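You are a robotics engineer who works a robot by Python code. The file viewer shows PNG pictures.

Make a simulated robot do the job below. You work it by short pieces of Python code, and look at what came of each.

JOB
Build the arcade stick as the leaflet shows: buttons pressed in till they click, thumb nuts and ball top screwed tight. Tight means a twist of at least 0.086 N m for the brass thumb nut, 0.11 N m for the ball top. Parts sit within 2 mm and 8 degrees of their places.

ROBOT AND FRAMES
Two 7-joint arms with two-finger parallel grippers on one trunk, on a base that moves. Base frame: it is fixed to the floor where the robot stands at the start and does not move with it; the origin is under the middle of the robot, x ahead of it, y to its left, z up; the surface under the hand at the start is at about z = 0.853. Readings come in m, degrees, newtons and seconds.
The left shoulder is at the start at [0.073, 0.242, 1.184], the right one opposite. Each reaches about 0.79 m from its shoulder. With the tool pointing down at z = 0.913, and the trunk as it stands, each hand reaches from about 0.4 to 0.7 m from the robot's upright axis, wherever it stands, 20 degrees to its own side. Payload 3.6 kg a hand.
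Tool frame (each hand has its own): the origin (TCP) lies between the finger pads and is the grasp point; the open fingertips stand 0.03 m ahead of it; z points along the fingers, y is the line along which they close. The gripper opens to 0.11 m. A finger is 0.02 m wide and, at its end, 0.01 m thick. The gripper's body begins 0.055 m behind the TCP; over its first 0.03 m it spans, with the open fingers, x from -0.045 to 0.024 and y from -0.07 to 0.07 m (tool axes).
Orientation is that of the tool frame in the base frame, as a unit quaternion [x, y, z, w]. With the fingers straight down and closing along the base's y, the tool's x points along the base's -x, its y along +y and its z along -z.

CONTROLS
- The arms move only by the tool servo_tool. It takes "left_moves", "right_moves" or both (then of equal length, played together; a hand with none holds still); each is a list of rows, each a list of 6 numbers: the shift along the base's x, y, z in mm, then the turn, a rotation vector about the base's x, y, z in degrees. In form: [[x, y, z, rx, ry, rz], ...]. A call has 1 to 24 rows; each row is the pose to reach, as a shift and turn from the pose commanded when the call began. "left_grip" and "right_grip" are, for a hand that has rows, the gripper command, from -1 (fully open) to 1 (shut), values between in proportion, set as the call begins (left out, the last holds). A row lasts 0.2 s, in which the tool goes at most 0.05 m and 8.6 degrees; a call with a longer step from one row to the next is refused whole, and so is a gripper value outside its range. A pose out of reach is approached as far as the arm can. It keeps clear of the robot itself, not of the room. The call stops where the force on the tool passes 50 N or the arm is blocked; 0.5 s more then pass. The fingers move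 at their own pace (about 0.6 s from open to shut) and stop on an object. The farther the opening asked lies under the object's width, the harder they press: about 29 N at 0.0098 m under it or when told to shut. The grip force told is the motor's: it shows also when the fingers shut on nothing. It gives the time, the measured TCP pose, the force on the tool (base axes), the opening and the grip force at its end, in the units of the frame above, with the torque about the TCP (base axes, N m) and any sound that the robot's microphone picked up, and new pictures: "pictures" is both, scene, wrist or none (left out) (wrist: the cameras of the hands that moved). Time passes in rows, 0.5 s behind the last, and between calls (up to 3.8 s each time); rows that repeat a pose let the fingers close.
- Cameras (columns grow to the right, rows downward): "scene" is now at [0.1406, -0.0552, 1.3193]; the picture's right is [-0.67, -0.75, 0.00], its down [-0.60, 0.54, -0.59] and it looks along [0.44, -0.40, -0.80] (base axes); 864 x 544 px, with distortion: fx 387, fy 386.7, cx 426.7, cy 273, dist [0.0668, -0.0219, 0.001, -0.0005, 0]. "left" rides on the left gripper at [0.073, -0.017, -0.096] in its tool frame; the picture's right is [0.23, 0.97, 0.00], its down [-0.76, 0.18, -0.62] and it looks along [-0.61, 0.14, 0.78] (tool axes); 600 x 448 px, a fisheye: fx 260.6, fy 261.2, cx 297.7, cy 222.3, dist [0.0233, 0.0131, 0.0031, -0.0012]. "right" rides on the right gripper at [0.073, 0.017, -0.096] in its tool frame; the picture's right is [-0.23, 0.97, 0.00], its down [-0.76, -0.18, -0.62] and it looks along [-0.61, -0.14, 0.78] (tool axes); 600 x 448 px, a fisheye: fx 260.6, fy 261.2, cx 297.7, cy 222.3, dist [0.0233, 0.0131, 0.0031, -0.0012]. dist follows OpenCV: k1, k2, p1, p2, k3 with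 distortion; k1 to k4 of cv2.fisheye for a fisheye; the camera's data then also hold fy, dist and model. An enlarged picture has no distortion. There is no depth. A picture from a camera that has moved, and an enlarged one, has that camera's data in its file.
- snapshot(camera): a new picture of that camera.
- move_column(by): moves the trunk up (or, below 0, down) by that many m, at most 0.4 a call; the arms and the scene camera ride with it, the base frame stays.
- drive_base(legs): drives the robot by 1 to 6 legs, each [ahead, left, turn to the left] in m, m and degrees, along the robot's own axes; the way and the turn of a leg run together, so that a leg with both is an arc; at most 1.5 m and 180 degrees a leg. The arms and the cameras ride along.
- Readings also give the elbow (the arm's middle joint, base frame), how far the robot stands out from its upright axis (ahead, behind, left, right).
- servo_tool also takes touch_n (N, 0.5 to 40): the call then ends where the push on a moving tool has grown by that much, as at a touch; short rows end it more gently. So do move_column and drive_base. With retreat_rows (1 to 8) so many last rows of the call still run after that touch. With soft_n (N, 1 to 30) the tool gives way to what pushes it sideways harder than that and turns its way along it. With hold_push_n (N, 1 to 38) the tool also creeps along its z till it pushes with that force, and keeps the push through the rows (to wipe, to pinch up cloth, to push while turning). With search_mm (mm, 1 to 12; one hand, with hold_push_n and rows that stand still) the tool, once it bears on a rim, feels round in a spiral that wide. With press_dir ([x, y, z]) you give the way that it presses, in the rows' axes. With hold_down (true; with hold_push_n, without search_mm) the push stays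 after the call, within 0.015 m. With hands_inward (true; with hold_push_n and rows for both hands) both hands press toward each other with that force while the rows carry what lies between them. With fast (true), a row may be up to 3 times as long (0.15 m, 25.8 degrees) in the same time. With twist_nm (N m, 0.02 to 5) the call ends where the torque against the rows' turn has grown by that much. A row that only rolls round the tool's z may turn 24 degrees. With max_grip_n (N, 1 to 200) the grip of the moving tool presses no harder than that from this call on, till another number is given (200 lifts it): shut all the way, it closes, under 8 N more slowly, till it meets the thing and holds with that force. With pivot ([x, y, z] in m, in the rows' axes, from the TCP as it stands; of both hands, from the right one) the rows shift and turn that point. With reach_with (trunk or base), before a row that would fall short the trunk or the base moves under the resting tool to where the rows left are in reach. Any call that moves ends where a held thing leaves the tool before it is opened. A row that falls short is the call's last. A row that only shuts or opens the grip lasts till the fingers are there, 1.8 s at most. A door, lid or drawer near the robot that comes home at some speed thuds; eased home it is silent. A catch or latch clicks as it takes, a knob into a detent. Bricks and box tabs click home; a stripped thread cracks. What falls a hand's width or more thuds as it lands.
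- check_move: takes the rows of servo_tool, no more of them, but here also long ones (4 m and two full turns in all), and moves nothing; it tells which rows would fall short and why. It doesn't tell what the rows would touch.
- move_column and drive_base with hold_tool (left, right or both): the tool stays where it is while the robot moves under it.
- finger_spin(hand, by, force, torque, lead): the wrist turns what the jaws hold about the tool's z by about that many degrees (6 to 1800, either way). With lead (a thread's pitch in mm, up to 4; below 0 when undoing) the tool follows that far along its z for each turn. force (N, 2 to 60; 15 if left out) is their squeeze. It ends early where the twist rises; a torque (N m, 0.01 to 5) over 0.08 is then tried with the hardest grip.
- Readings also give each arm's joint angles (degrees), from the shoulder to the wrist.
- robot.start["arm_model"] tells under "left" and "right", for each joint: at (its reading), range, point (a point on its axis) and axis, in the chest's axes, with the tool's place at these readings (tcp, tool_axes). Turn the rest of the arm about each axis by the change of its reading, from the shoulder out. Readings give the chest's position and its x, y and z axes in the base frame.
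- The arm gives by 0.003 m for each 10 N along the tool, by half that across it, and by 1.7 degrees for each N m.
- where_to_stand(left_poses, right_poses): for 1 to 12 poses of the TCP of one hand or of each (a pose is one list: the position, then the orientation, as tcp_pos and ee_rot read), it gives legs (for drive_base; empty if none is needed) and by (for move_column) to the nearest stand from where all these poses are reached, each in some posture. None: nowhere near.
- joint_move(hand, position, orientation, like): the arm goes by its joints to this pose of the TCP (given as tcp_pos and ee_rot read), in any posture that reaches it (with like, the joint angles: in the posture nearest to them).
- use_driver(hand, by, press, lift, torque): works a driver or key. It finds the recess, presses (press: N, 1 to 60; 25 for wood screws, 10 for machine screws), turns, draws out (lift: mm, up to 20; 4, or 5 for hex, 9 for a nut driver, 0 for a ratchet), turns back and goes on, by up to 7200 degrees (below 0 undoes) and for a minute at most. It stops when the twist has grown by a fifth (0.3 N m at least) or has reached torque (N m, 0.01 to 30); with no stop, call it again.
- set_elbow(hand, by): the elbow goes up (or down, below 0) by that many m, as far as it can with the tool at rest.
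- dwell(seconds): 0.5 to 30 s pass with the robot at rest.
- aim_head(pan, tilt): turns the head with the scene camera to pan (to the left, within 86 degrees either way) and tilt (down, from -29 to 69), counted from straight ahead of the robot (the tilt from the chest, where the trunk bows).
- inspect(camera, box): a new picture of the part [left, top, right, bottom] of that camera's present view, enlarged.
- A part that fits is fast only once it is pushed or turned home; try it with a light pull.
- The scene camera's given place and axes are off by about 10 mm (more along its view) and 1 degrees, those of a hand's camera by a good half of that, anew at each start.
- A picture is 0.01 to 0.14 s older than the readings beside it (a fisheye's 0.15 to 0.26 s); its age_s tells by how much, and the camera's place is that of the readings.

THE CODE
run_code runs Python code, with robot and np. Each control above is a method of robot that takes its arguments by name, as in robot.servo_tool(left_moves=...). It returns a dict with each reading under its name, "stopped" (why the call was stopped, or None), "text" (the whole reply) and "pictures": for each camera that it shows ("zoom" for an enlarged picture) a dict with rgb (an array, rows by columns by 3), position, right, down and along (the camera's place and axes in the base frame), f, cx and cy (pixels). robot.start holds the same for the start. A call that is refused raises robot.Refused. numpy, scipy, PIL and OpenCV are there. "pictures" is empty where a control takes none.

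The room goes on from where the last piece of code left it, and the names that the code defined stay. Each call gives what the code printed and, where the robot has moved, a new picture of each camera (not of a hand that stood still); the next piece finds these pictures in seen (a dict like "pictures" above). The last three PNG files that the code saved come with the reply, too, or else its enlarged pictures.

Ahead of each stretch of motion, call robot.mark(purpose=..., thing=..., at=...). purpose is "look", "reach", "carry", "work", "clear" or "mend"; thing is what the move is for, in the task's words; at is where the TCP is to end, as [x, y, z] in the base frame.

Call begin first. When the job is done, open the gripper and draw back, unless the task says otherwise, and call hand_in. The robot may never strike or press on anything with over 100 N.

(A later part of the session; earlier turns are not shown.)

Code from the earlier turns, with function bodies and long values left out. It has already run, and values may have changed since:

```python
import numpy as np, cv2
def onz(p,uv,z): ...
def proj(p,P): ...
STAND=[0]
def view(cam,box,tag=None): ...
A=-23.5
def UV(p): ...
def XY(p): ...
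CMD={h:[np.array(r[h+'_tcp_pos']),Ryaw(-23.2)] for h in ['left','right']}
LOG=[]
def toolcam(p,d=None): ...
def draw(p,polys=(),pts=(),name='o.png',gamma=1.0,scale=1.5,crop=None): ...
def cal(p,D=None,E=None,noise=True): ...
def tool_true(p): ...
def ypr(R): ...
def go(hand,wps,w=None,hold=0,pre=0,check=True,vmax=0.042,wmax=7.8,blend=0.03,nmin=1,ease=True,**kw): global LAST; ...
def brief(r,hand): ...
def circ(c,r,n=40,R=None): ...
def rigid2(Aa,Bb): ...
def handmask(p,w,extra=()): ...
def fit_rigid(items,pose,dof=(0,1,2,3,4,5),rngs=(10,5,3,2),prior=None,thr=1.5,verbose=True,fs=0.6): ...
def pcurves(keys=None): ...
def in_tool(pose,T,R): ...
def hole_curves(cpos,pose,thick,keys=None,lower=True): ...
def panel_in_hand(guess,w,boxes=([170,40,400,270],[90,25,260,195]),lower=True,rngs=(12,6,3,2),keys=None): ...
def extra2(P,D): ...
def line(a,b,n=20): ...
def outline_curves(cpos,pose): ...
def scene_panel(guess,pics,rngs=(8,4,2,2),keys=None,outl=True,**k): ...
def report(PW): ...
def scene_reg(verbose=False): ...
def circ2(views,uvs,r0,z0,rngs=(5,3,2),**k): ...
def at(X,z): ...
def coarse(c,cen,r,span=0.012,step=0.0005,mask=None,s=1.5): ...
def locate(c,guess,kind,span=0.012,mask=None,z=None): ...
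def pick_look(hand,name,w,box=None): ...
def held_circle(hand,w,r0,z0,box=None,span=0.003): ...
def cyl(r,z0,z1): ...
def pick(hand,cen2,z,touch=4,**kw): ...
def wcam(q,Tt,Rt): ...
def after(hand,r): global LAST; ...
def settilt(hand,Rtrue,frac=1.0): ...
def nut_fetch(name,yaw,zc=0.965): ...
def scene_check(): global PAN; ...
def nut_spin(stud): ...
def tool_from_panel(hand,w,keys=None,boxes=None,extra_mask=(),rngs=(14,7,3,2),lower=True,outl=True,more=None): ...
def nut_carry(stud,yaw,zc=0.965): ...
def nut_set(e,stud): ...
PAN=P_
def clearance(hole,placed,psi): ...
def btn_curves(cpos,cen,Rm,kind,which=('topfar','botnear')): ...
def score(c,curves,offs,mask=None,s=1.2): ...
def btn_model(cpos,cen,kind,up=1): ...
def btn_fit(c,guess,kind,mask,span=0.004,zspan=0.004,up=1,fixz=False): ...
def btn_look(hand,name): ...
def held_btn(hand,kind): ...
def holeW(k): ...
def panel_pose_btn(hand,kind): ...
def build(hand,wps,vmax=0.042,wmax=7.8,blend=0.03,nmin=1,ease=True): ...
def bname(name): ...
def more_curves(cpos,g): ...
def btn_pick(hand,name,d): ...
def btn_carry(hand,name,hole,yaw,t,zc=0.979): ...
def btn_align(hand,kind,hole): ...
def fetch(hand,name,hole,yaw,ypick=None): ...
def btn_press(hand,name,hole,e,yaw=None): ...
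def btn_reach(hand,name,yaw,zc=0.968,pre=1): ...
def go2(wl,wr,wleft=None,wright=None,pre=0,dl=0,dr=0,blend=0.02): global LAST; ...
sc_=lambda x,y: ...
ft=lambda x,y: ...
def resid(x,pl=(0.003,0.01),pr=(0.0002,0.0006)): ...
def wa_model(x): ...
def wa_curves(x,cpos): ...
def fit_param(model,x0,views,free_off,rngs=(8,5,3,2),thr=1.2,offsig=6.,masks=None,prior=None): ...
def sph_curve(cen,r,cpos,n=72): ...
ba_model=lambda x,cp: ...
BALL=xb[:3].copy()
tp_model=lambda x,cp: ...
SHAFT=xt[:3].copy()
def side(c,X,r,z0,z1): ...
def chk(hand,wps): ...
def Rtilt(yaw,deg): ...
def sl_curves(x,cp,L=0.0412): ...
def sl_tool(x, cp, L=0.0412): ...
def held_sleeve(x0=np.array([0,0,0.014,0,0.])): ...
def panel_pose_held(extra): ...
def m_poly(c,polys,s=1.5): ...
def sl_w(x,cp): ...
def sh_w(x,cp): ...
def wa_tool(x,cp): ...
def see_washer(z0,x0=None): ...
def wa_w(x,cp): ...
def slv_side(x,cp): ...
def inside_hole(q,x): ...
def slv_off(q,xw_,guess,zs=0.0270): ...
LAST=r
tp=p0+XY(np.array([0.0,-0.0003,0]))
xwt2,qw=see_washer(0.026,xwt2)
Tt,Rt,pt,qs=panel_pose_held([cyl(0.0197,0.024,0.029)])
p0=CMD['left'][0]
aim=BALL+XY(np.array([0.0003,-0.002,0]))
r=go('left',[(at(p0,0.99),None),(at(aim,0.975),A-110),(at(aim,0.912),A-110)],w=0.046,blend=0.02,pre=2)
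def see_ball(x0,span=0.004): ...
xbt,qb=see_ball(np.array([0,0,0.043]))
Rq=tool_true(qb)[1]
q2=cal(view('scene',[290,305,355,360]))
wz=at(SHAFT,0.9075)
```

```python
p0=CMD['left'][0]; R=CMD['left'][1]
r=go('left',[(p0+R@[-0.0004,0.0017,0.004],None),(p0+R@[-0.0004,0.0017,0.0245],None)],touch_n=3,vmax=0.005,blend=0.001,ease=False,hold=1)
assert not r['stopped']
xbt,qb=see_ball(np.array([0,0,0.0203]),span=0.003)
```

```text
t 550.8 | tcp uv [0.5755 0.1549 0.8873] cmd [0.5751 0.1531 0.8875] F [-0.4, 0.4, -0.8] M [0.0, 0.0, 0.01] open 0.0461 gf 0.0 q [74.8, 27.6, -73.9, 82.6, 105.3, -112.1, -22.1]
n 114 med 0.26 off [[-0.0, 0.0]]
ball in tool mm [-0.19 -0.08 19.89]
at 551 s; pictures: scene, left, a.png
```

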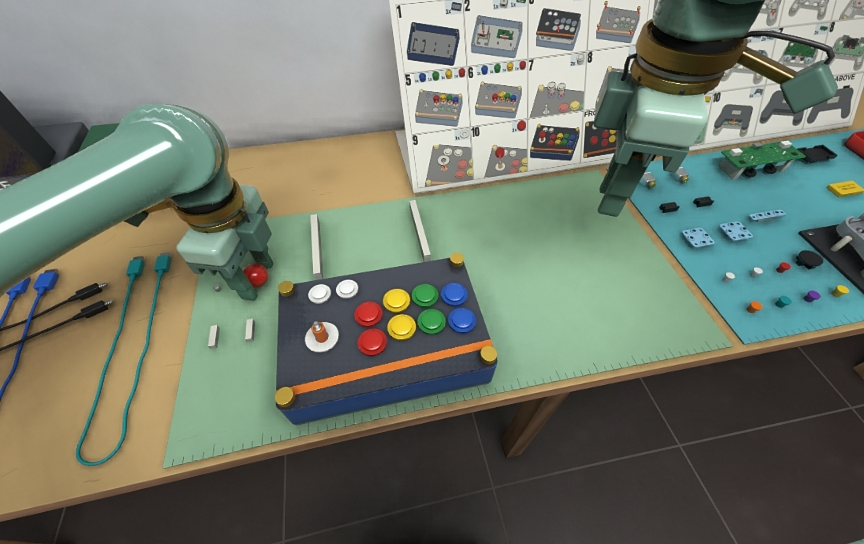

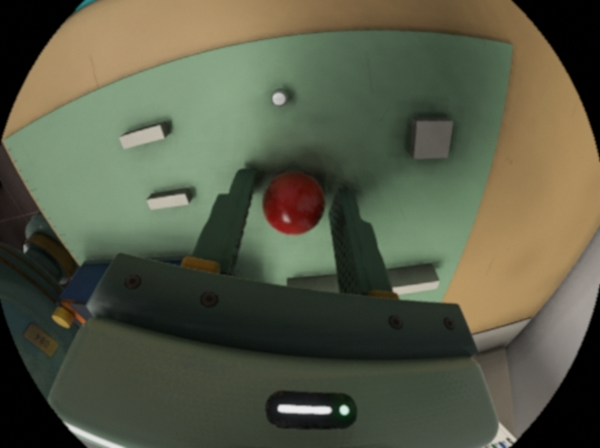

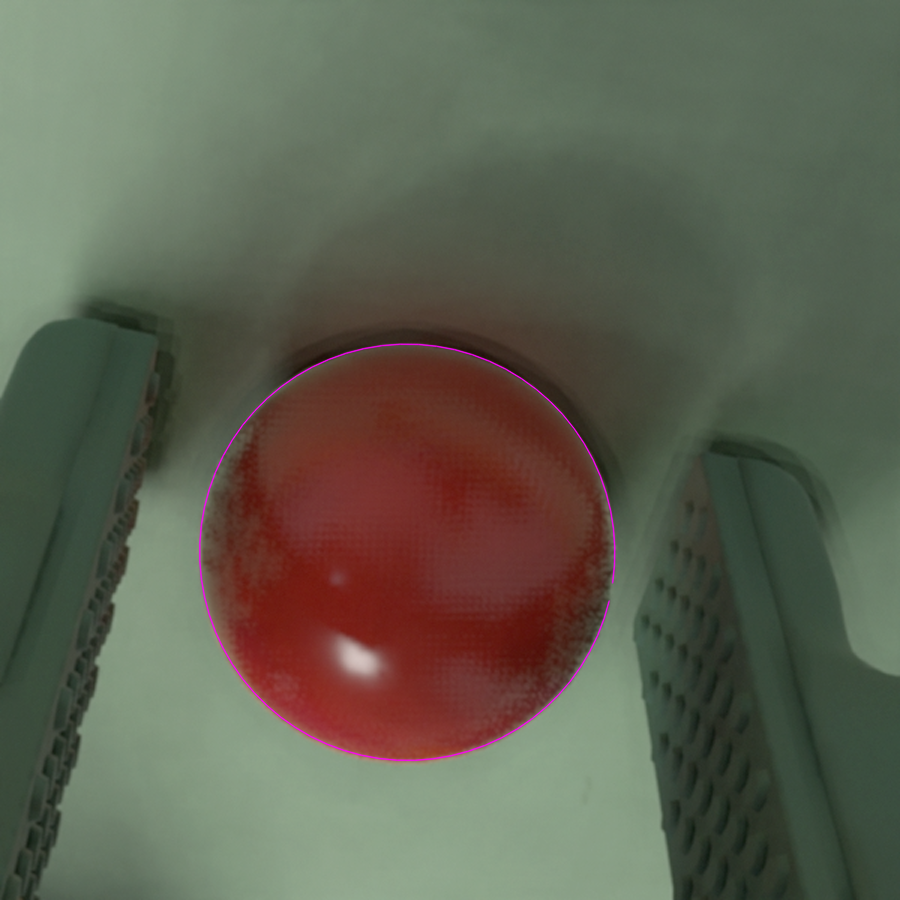

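```python
r=go('left',[(CMD['left'][0],None)],w=0.0,max_grip_n=200)
assert 0.031<r['left_opening']<0.036
xbt,qb=see_ball(xbt,span=0.001)
robot.mark(purpose='carry',thing='red ball top',at=at(SHAFT,0.975).tolist())
p0=CMD['left'][0]; aim=SHAFT+XY(np.array([0.0004,-0.0016,0]))
r=go('left',[(at(p0,0.995),None),(at(aim,0.997),A-110),(at(aim,0.9785),A-110)],blend=0.025,hold=1)
xbt,qb=see_ball(xbt,span=0.001)
def panel_pose_ball():
    def more(cpos,g):
        c0=PAN[1].T@(at(SHAFT,0.9075)-PAN[0]); return more_curves(cpos,g)
    return tool_from_panel('left',LAST['left_opening'],keys=['FL'],extra_mask=[np.r_[cyl(0.0185,0.002,0.038)],cyl(0.021,0.06,0.075)],more=more,rngs=(12,6,3,2))
Tt,Rt,pt,qs=panel_pose_ball()
print('shaft - ball centre (hand cam)',np.round(UV(SHAFT-(Tt+Rt@xbt))*1000,2))
scene_reg(); q2=cal(view('scene',[280,285,360,365]))
draw(q2,[sph_curve(Tt+Rt@xbt,0.01745,q2['position'])]+side(q2,SHAFT,0.007,0.908,0.93),name='c.png',gamma=0.8,scale=1.5)
```

```text
t 551.7 | tcp uv [0.5751 0.1551 0.8875] cmd [0.5751 0.1531 0.8875] F [1.9, -0.4, 1.7] M [-0.02, -0.02, 0.02] open 0.0326 gf 28.9 q [74.8, 27.6, -74.0, 82.7, 105.4, -112.2, -22.0]
    None ['left_mean force: [0.44, 0.02, 0.71]', 'right_mean force: [-0.35, -0.04, 0.2]']
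n 79 med 0.23 off [[0.0, -0.0]]
ball in tool mm [-0.08  0.02 19.26]
t 554.2 | tcp uv [0.4324 0.0613 0.9773] cmd [0.4337 0.0594 0.9785] F [0.4, 0.5, -0.9] M [0.02, 0.03, 0.03] open 0.0326 gf 29.3 q [90.3, 24.5, -84.7, 114.2, 123.2, -116.7, 17.8]
n 76 med 0.45 off [[0.0, 0.0]]
ball in tool mm [-0.13  0.06 18.98]
  fit n 408 med px 0.42
tool [0.4335 0.0615 0.9774] yaw -133.74 tilt(uv) [-0.31  0.26] | off cmd mm [-0.21  2.03 -1.1 ] | given yaw -133.67 tilt(uv) [-0.1   0.22]
shaft - ball centre (hand cam) [ -0.1   -0.37 -18.23]
  scene reg n 34 [ 0.01  0.03 -0.27] [-0.003  0.012  0.024]
at 554 s; pictures: scene, left, a.png, b.png, c.png
```

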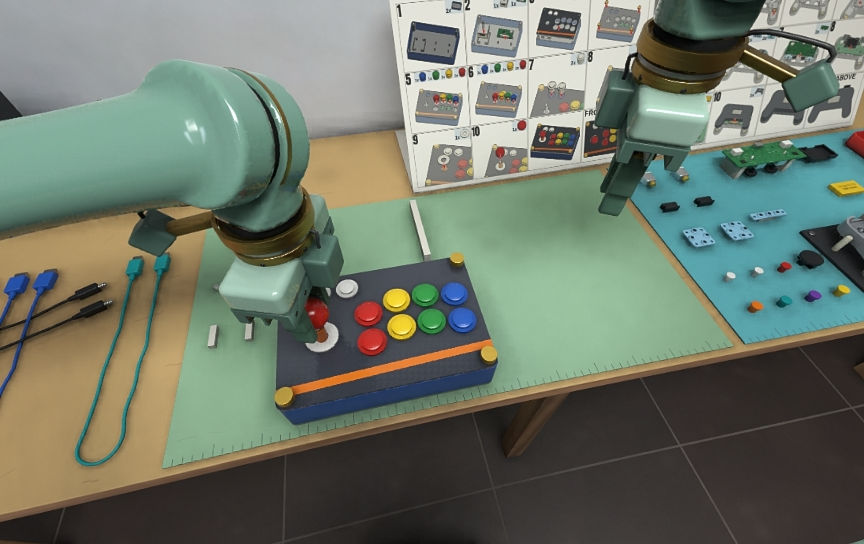

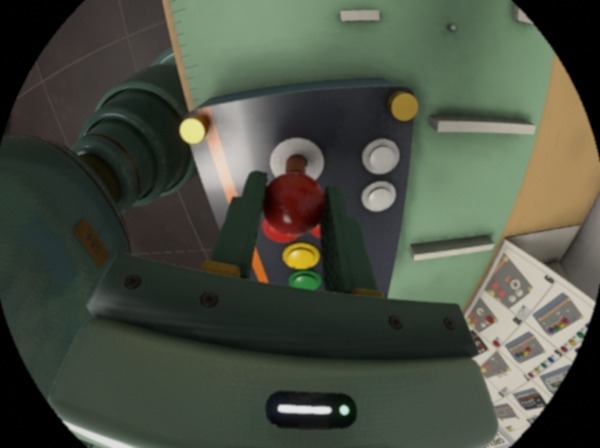

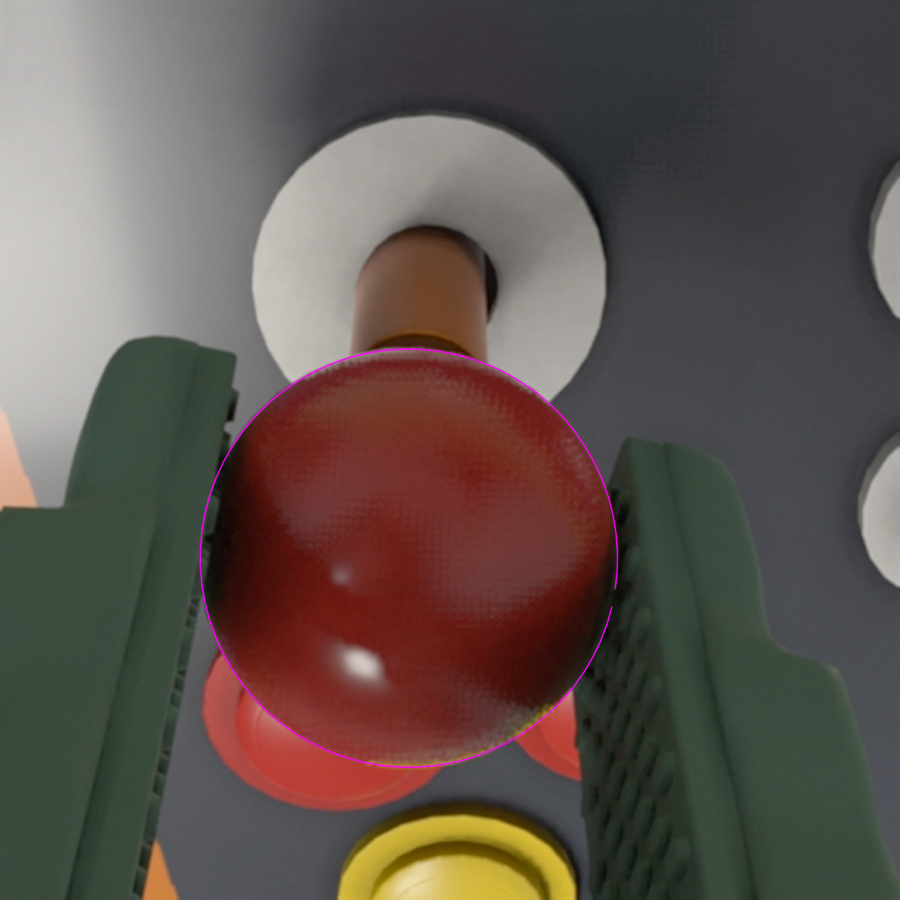

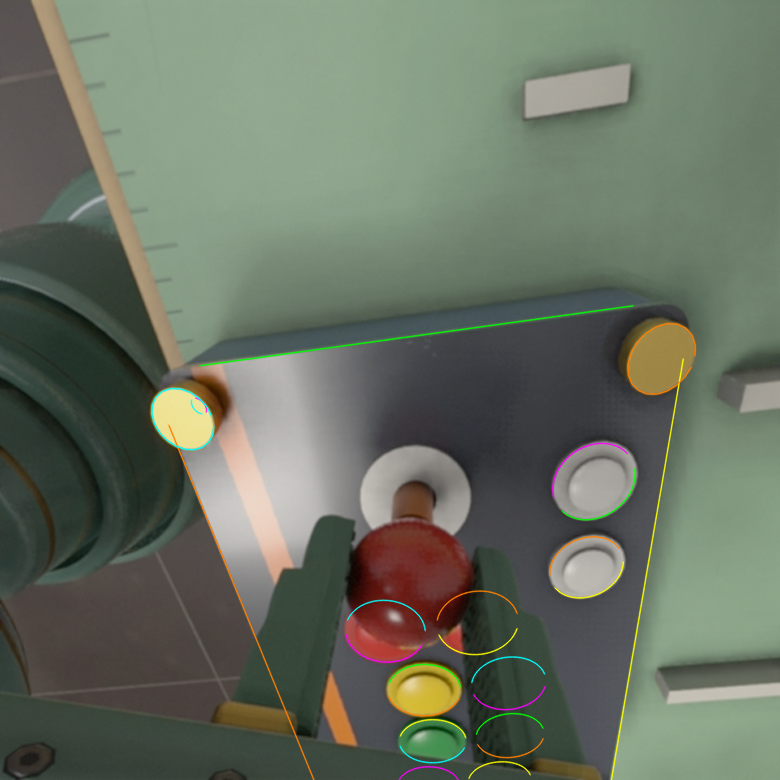

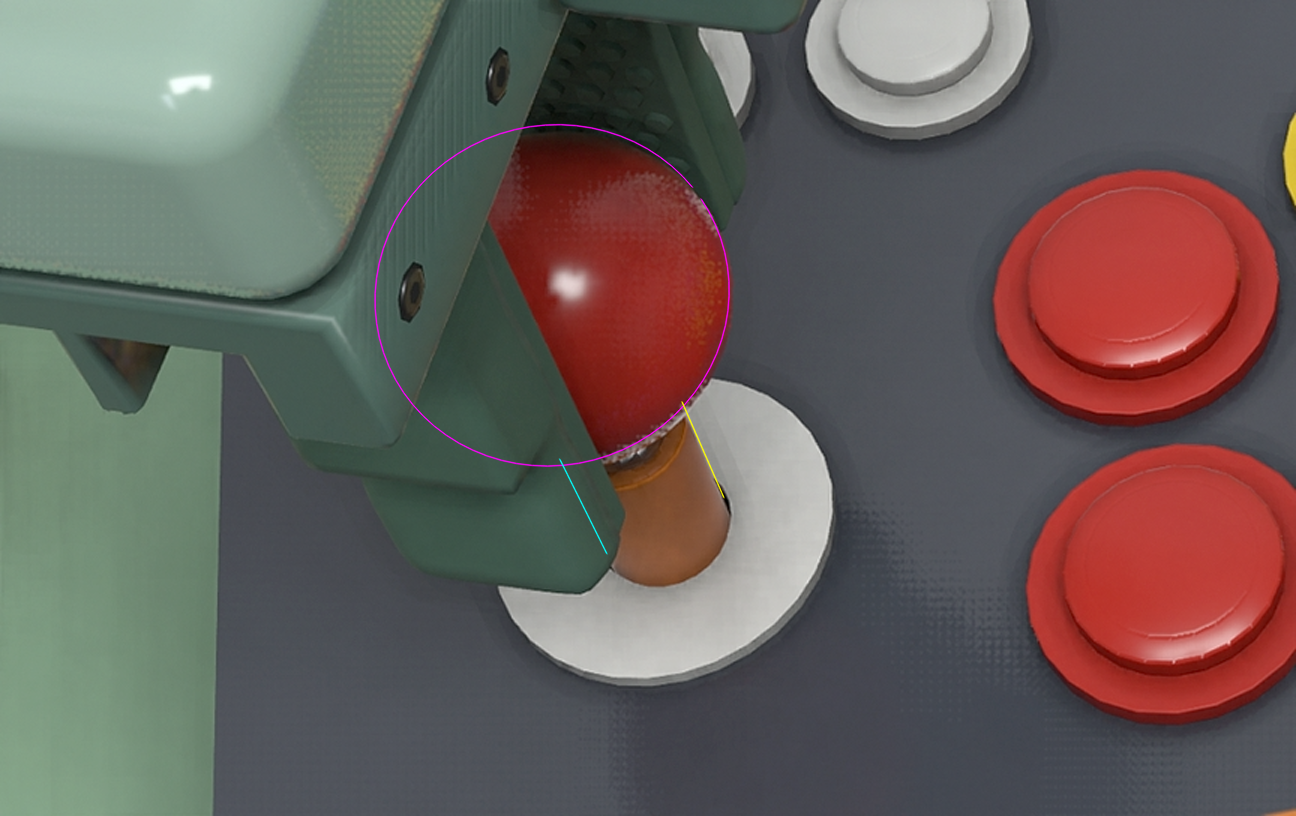

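```python
cl=wcam(qb,Tt,Rt); b0=Tt+Rt@xbt
_,offL=fit_param(lambda x,cp:side({'position':cp},SHAFT+XY(np.array([0.00006,0.00019,0])),0.007,0.912,0.929),np.zeros(1),[cl],[1],rngs=(5,3,2),prior=np.array([1.]),offsig=3.)
cl2=dict(cl);cl2['cx']+=offL[0,0];cl2['cy']+=offL[0,1]
ms=m_poly(q2,[[(525,110),(700,110),(780,250),(760,400),(690,440),(610,480),(590,430),(500,215)]])
xs_,_=fit_param(lambda x,cp:[sph_curve(x,0.01745,cp,120)],b0+[0,0,-0.0008],[q2],[0],rngs=(5,3,2),masks=[ms],prior=np.array([.001]*3))
for z in (0.957,0.9577,0.9584):
    a=onz(cl2,proj(cl,b0),z); b=onz(q2,proj(q2,xs_),z); print(z,np.round(UV(SHAFT-a)*1000,2),np.round(UV(SHAFT-b)*1000,2))
draw(q2,[sph_curve(xs_,0.01745,q2['position'])],name='c.png',gamma=0.8,scale=3,crop=[280,60,580,420])
for l in LOG:
    if 'nut' in str(l[4].get('text','')) : print(l[4]['text'][-300:])
```

```text
n 35 med 0.36 off [[1.1, 1.6]]
n 60 med 0.22 off [[0.0, 0.0]]
0.957 [  0.16   0.32 -16.81] [ -0.15  -0.34 -16.81]
0.9577 [  0.08  -0.14 -17.51] [  0.31  -0.19 -17.51]
0.9584 [  0.01  -0.61 -18.21] [  0.77  -0.03 -18.21]
at 554 s; pictures: c.png
```

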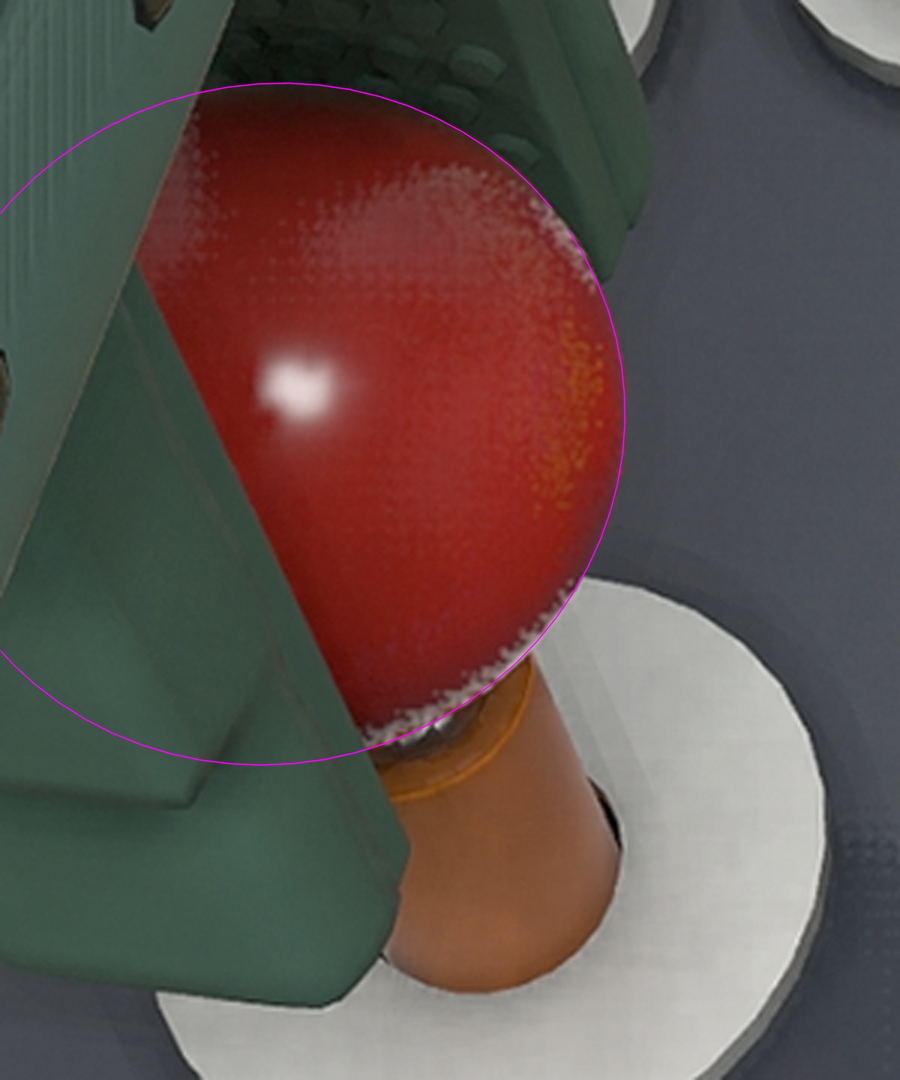

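```python
robot.mark(purpose='work',thing='red ball top',at=at(SHAFT,0.967).tolist())
p0=CMD['left'][0]; tp=p0+XY(np.array([0.00025,-0.00015,0]))
r=go('left',[(tp+[0,0,-0.001],None),(tp+[0,0,-0.012],None)],touch_n=4,vmax=0.0015,blend=0.0005,ease=False)
def ball_world():
    global Tt,Rt,xbt,qb,q2
    xbt,qb=see_ball(xbt,span=0.002); Tt,Rt,pt,qs=panel_pose_ball(); b0=Tt+Rt@xbt
    print('shaft tip - ball centre (hand cam)',np.round(UV(SHAFT-b0)*1000,2))
    scene_reg(); q2=cal(view('scene',[280,285,360,365]))
    draw(q2,[sph_curve(b0-[0,0,0.0007],0.01745,q2['position'])],name='c.png',gamma=0.8,scale=3,crop=[260,60,600,440]); return b0
b0=ball_world()
```

```text
t 556.3 | tcp uv [0.4331 0.0608 0.9713] cmd [0.434  0.0593 0.9713] F [1.5, -0.3, -0.6] M [0.0, -0.06, 0.0] open 0.0326 gf 28.9 q [89.4, 24.5, -85.0, 114.3, 121.9, -116.3, 17.6]
     ["stopped in row 8 (left hand): the force on the tool changed by as much as was asked; the commanded pose now lies on the row's line, as far along as the tool got"]
n 78 med 0.46 off [[0.0, 0.0]]
ball in tool mm [-0.18  0.04 19.05]
  fit n 403 med px 0.45
tool [0.4332 0.0613 0.9702] yaw -133.75 tilt(uv) [-0.2   0.24] | off cmd mm [-0.76  1.99 -1.11] | given yaw -133.62 tilt(uv) [-0.02  0.22]
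shaft tip - ball centre (hand cam) [  0.2   -0.14 -10.95]
  scene reg n 34 [-0.05 -0.03 -0.3 ] [-0.002  0.016  0.032]
at 556 s; pictures: scene, left, a.png, b.png, c.png
```

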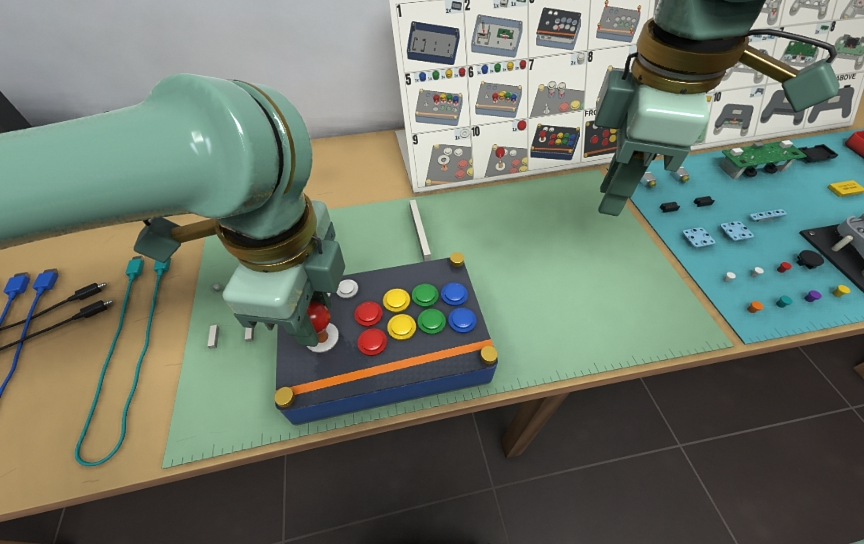

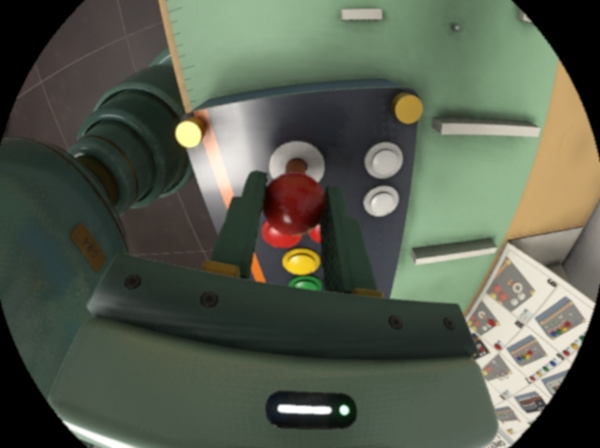

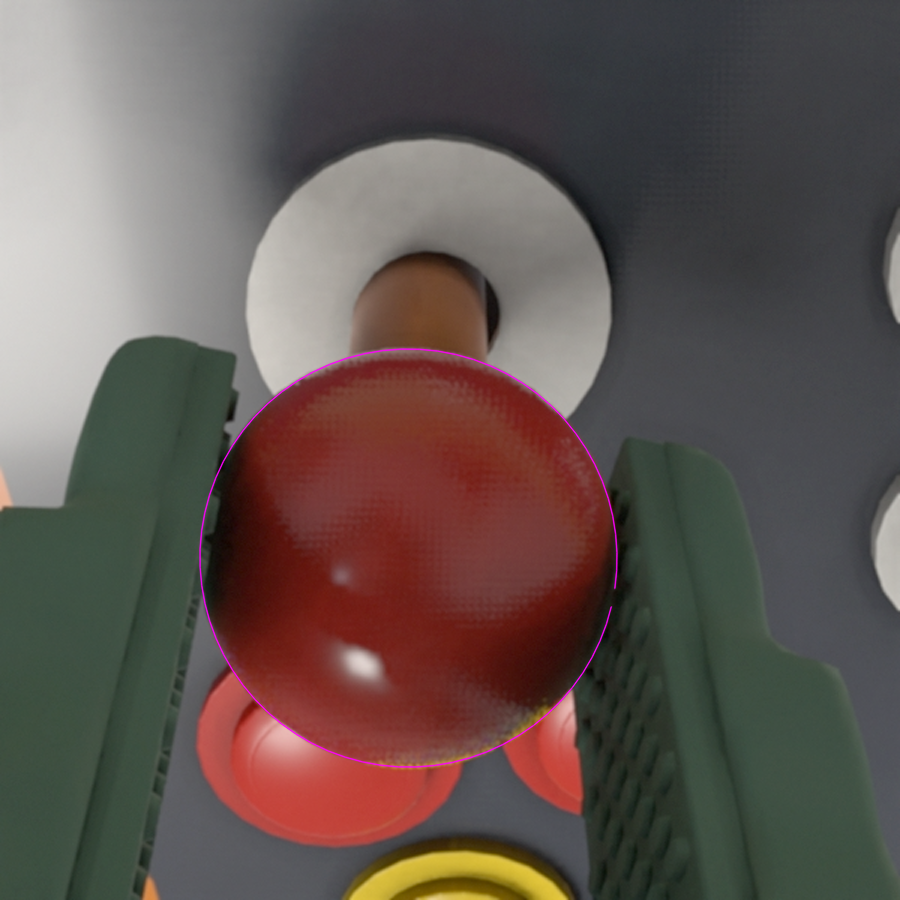

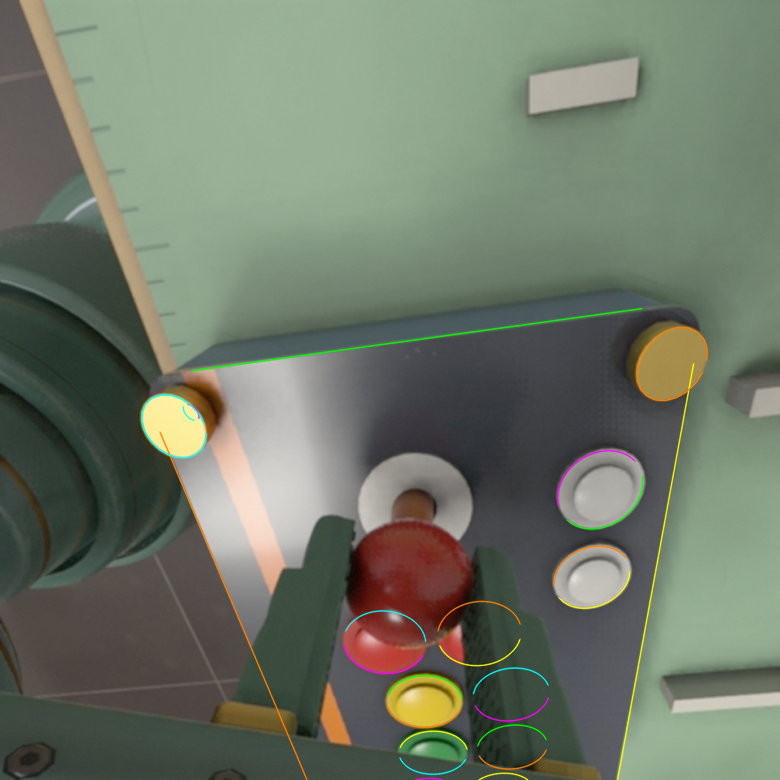

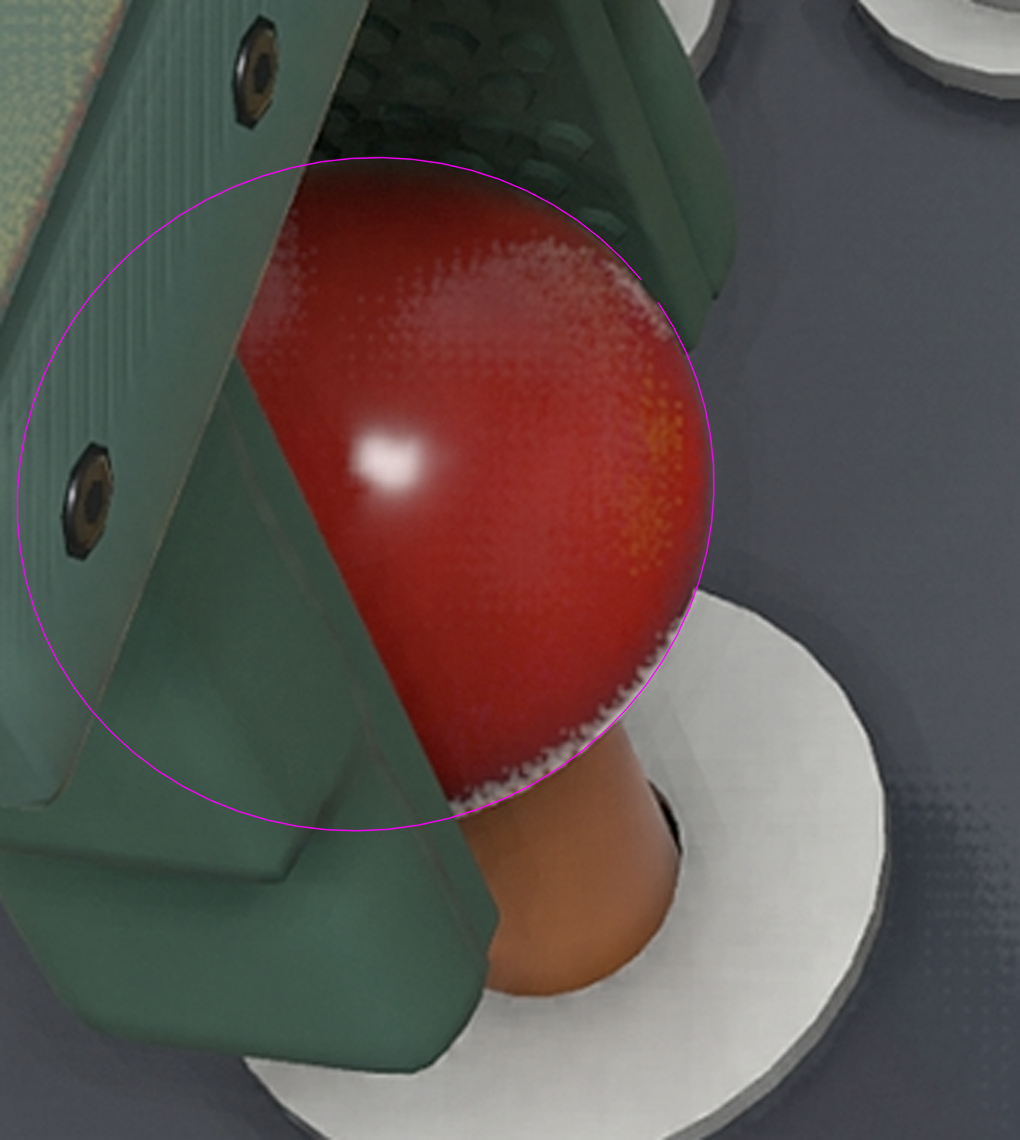

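```python
robot.mark(purpose='work',thing='red ball top',at=at(SHAFT,0.967).tolist())
r=robot.finger_spin(hand='left',by=1800,torque=0.17,lead=1.0)
print(r['text'])
yaw=after('left',r)
```

```text
time_s: 616.6
left_tcp_pos: [0.4212, -0.1172, 0.969]
left_ee_rot: [-0.306, 0.952, -0.003, 0.002]
left_contact_force: [-0.6, -0.6, -0.4]
left_mean force: [0.05, -0.14, -0.65]
left_moment: [-0.01, -0.01, -0.01]
left_opening: 0.0509
left_gripper_force: 0.0
left_joint angles: [86.5, 24.5, -82.0, 114.6, 121.9, -120.0, -171.3]
left_elbow: [0.5001, 0.161, 1.1285]
right_tcp_pos: [0.3228, -0.4362, 1.0485]
right_ee_rot: [-0.315, 0.949, 0.001, -0.002]
right_contact_force: [0.2, 0.8, 0.5]
right_mean force: [-0.24, -0.19, 0.17]
right_moment: [0.01, -0.01, 0.01]
right_opening: 0.0227
right_gripper_force: 0.0
right_joint angles: [121.7, 58.6, -107.9, 116.2, 134.9, -105.1, 28.6]
right_elbow: [0.0649, -0.5643, 1.2538]
trunk travel left (down, up): [-0.302, 0.461]
robot x, y, heading: [0.0304, -0.0129, -23.1]
stands out: [0.495, 0.325, 0.404, 0.564]
chest position: [0.0805, -0.0355, 1.187]
chest axes: [[0.9091, -0.3897, -0.147], [0.394, 0.9191, 0.0001], [0.1351, -0.058, 0.9891]]
head pan, tilt: [-12.0, 53.1]
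fingers rolled: 1090.0
strokes: 7
t 616.6 | tcp uv [0.433  0.0605 0.969 ] cmd [0.434  0.0593 0.969 ] F [-0.6, -0.6, -0.4] M [-0.01, -0.01, -0.01] open 0.0509 gf 0.0 q [86.5, 24.5, -82.0, 114.6, 121.9, -120.0, -171.3]
    None ['left_mean force: [0.05, -0.14, -0.65]', 'right_mean force: [-0.24, -0.19, 0.17]', 'fingers rolled: 1090.0', 'strokes: 7']
yaw 35.637385937810414
at 617 s; pictures: scene, left
```

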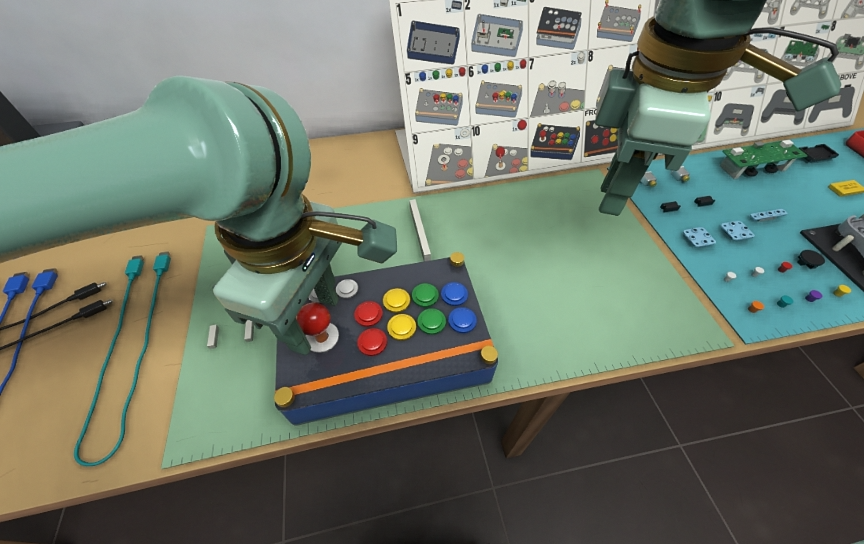

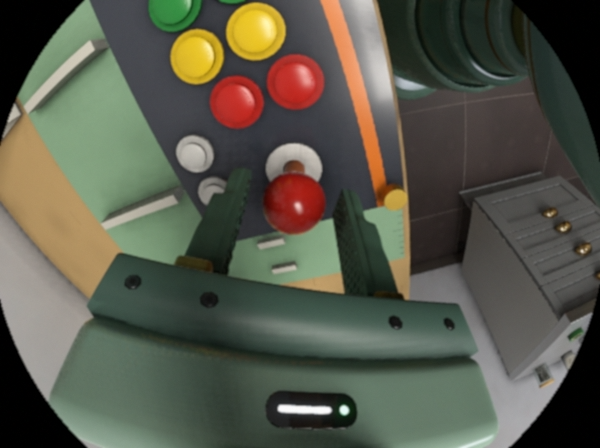

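```python
b0=ball_world()
```

```text
n 98 med 0.31 off [[0.0, -0.0]]
ball in tool mm [-0.63  0.16 20.87]
  fit n 597 med px 0.45
tool [0.4324 0.0611 0.9682] yaw 36.01 tilt(uv) [ 0.35 -0.08] | off cmd mm [-1.55  1.86 -0.77] | given yaw 35.75 tilt(uv) [ 0.32 -0.05]
shaft tip - ball centre (hand cam) [ 0.59 -0.71 -7.16]
  scene reg n 34 [-0.04 -0.01 -0.33] [-0.004  0.017  0.03 ]
at 617 s; pictures: a.png, b.png, c.png
```

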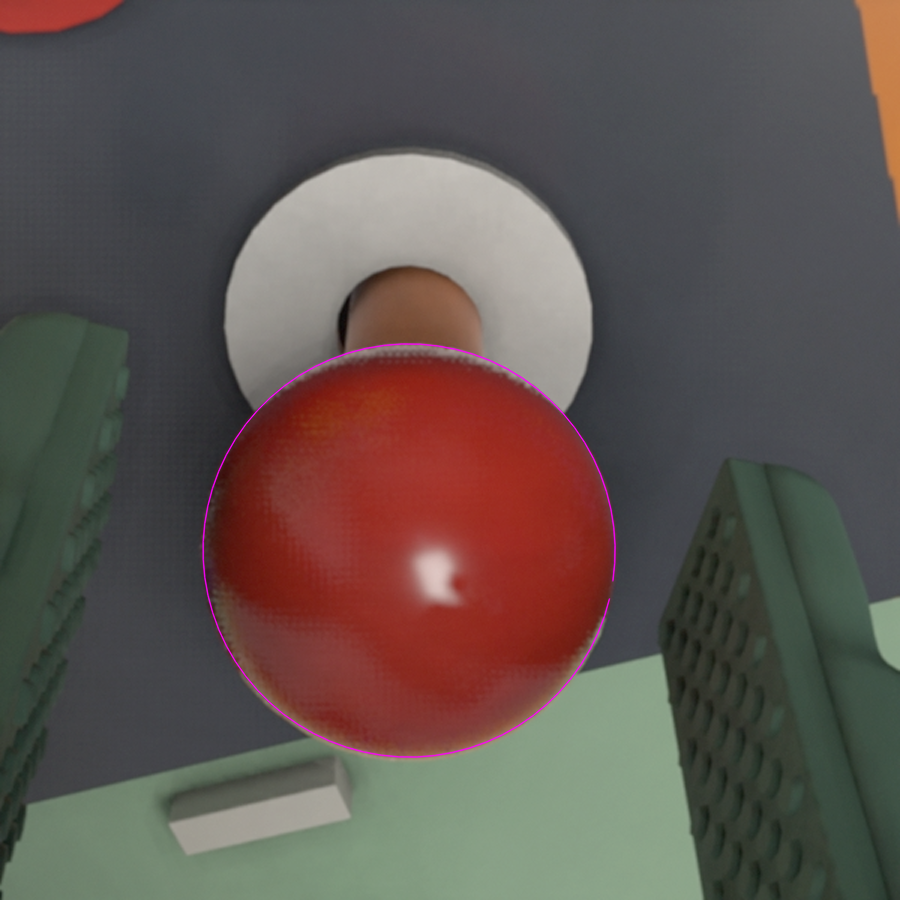

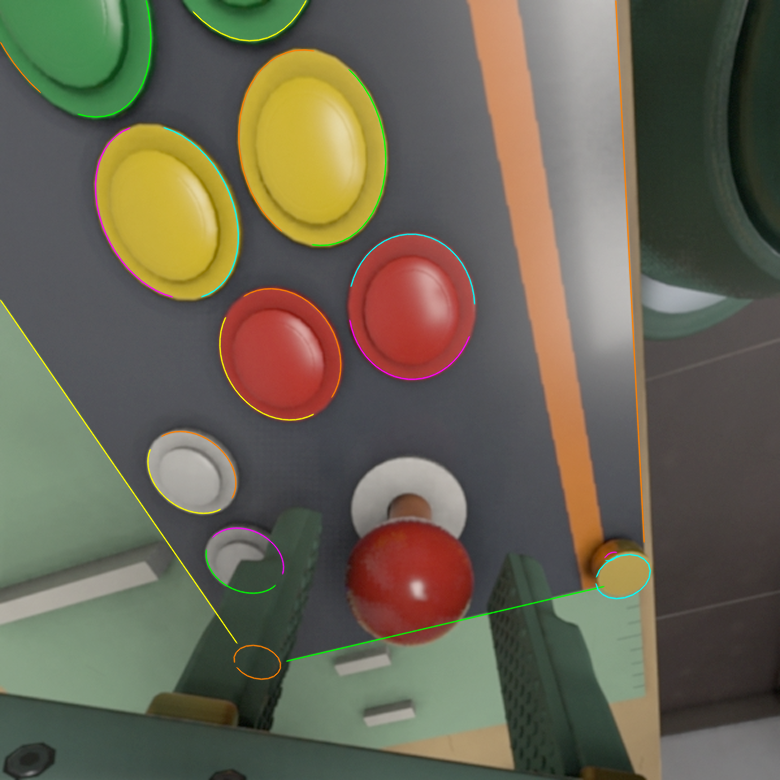

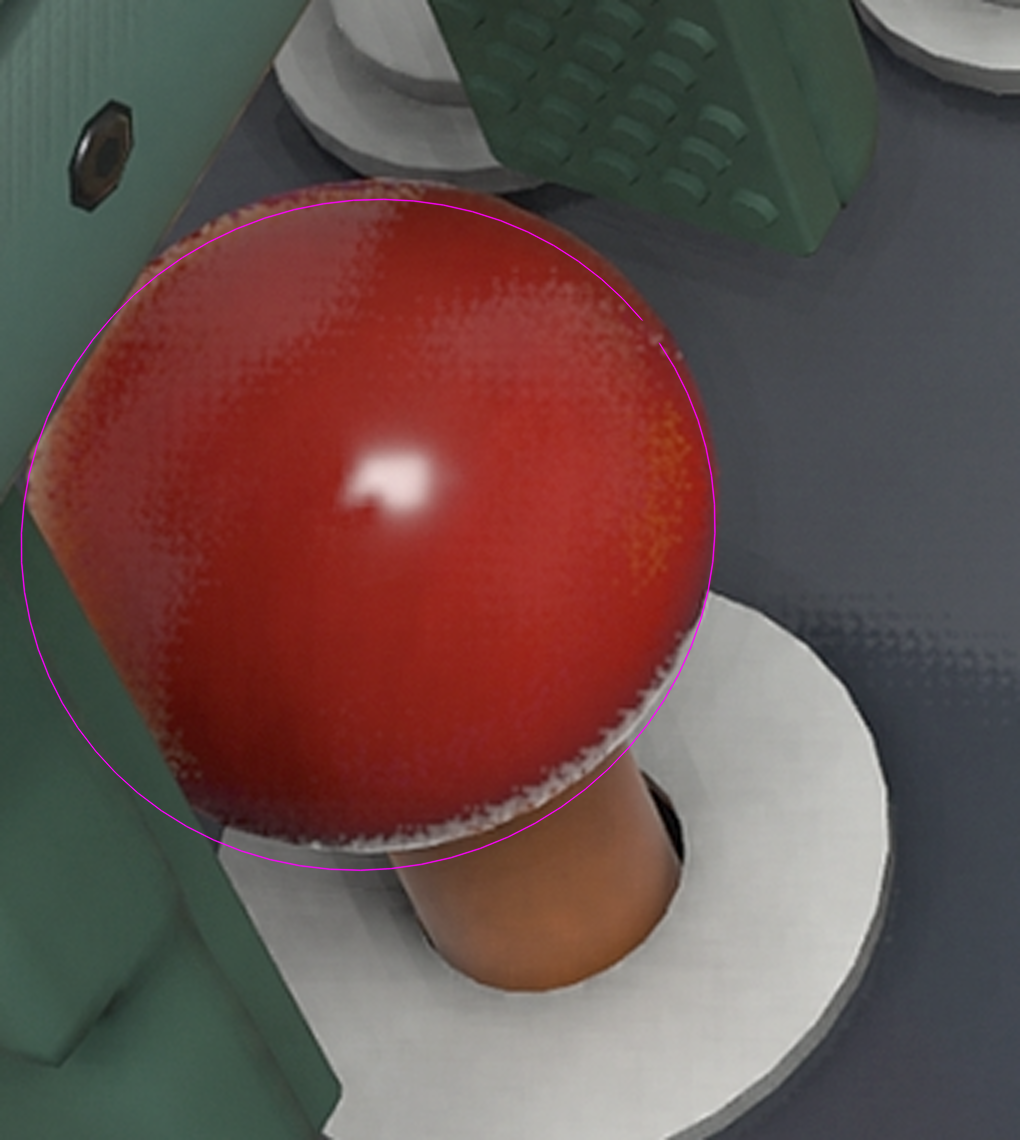

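```python
def ball_scene(z0):
    scene_reg(); q=cal(view('scene',[280,285,360,365]))
    rgb=q['rgb'].astype(float); red=((rgb[...,0]>2.0*rgb[...,1])&(rgb[...,0]>2.0*rgb[...,2])).astype(np.uint8)
    m=cv2.dilate(red,np.ones((15,15),np.uint8))
    x,_=fit_param(lambda x,cp:[sph_curve(x,0.01745,cp,120)],at(SHAFT,z0),[q],[0],rngs=(8,5,3,2),masks=[m],prior=np.array([.0001,.0001,.003]))
    print('ball by head camera',UV(x),'flat at',round(x[2]-0.0155,4)); draw(q,[sph_curve(x,0.01745,q['position'])],name='c.png',gamma=0.8,scale=3,crop=[260,60,600,440]); return x
x1=ball_scene(0.948)
r=robot.finger_spin(hand='left',by=1080,torque=0.17,lead=1.0)
yaw=after('left',r); print(r['stopped'])
x2=ball_scene(0.9468)
```

```text
scene reg n 34 [-0.06 -0.03 -0.32] [-0.     0.016  0.027]
n 87 med 0.38 off [[-0.1, 0.0]]
ball by head camera [0.4333 0.0613 0.9476] flat at 0.9321
t 649.9 | tcp uv [0.4333 0.0617 0.9695] cmd [0.434  0.0593 0.9695] F [-0.1, 0.5, -0.8] M [0.02, -0.02, 0.0] open 0.0506 gf 0.1 q [96.9, 24.9, -93.4, 114.9, 119.7, -105.2, -110.3]
     ['left_mean force: [-0.09, 0.0, -0.32]', 'right_mean force: [0.0, -0.23, -0.35]', 'fingers rolled: 311.0', 'strokes: 4', 'stopped: the twist at the wrist rose to the torque asked for']
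yaw 103.23651853384634
the twist at the wrist rose to the torque asked for
  scene reg n 34 [-0.04 -0.02 -0.33] [-0.003  0.016  0.03 ]
n 36 med 0.37 off [[0.1, -0.0]]
ball by head camera [0.4334 0.0608 0.947 ] flat at 0.9315
at 650 s; pictures: scene, left, c.png
```

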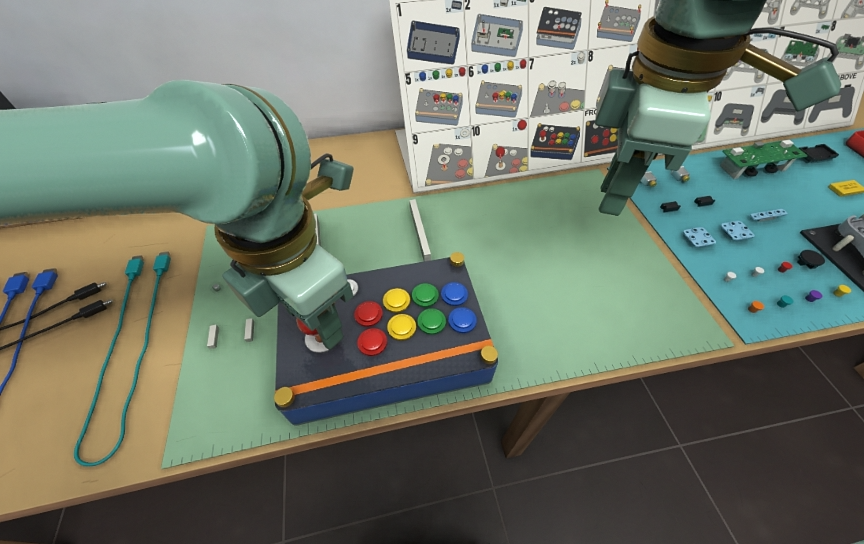

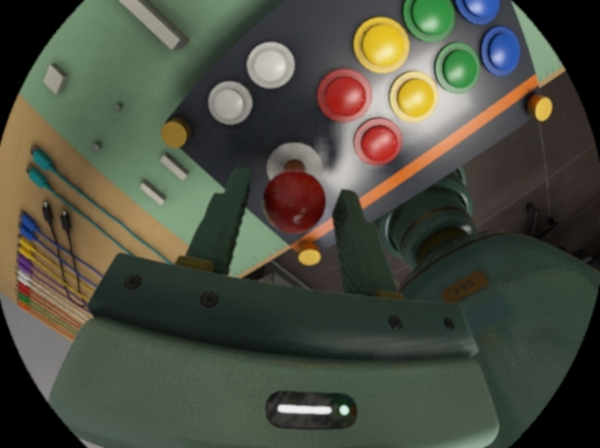

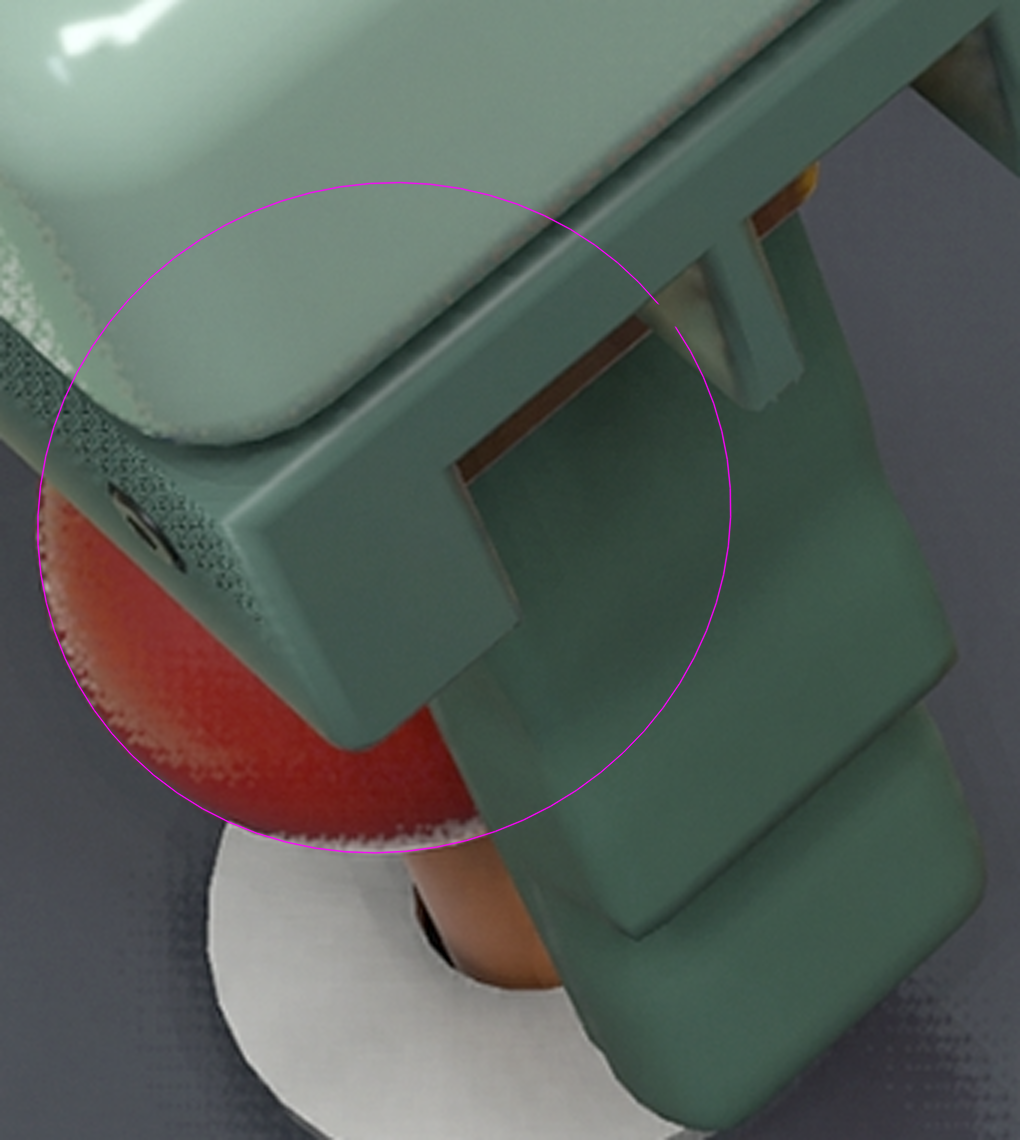

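```python
LP=XY(np.array([0.47,0.30,1.07]))
robot.mark(purpose='clear',thing='red ball top',at=LP.tolist())
p0=CMD['left'][0]
rows,pe,Re=build('left',[(at(p0,1.045),None),(LP,None)],blend=0.03)
t=robot.check_move(left_moves=rows)['text']; print(len(rows),t); assert 'every row is in reach' in t
r=robot.servo_tool(left_moves=rows,right_moves=[[0.]*6]*len(rows),left_grip=-1.0,right_grip=-1.0); LAST=r; STAND[0]+=1; CMD['left']=[pe,Re]
brief(r,'left');brief(r,'right')
x3=ball_scene(0.9468)
P_,SP=scene_check()
draw(view('scene',[260,240,510,430]),name='a.png',scale=1.6)
draw(view('scene',[395,95,645,195]),name='b.png',scale=1.8)
```

```text
12 every row is in reach
t 652.8 | tcp uv [0.4699 0.302  1.0694] cmd [0.47 0.3  1.07] F [-0.2, -0.6, -0.2] M [-0.02, -0.01, -0.01] open 0.1094 gf 0.1 q [105.8, 63.0, -85.0, 114.6, 139.8, -122.4, -139.0]
t 652.8 | tcp uv [ 0.4702 -0.2712  1.0484] cmd [ 0.47 -0.27  1.05] F [-0.9, 0.5, -0.1] M [-0.02, -0.01, 0.0] open 0.1102 gf 0.1 q [121.7, 58.5, -107.9, 116.0, 135.1, -105.1, 28.5]
  scene reg n 34 [-0.05 -0.05 -0.34] [-0.001  0.017  0.018]
n 112 med 0.31 off [[0.1, -0.0]]
ball by head camera [0.4334 0.0608 0.947 ] flat at 0.9315
  scene reg n 34 [-0.05 -0.05 -0.34] [-0.001  0.017  0.017]
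  fit n 878 med px 0.32
panel [ 0.4389 -0.0086  0.9055] rot [-0.02 -0.04  0.09]
at 653 s; pictures: scene, right, left, c.png, a.png, b.png
```

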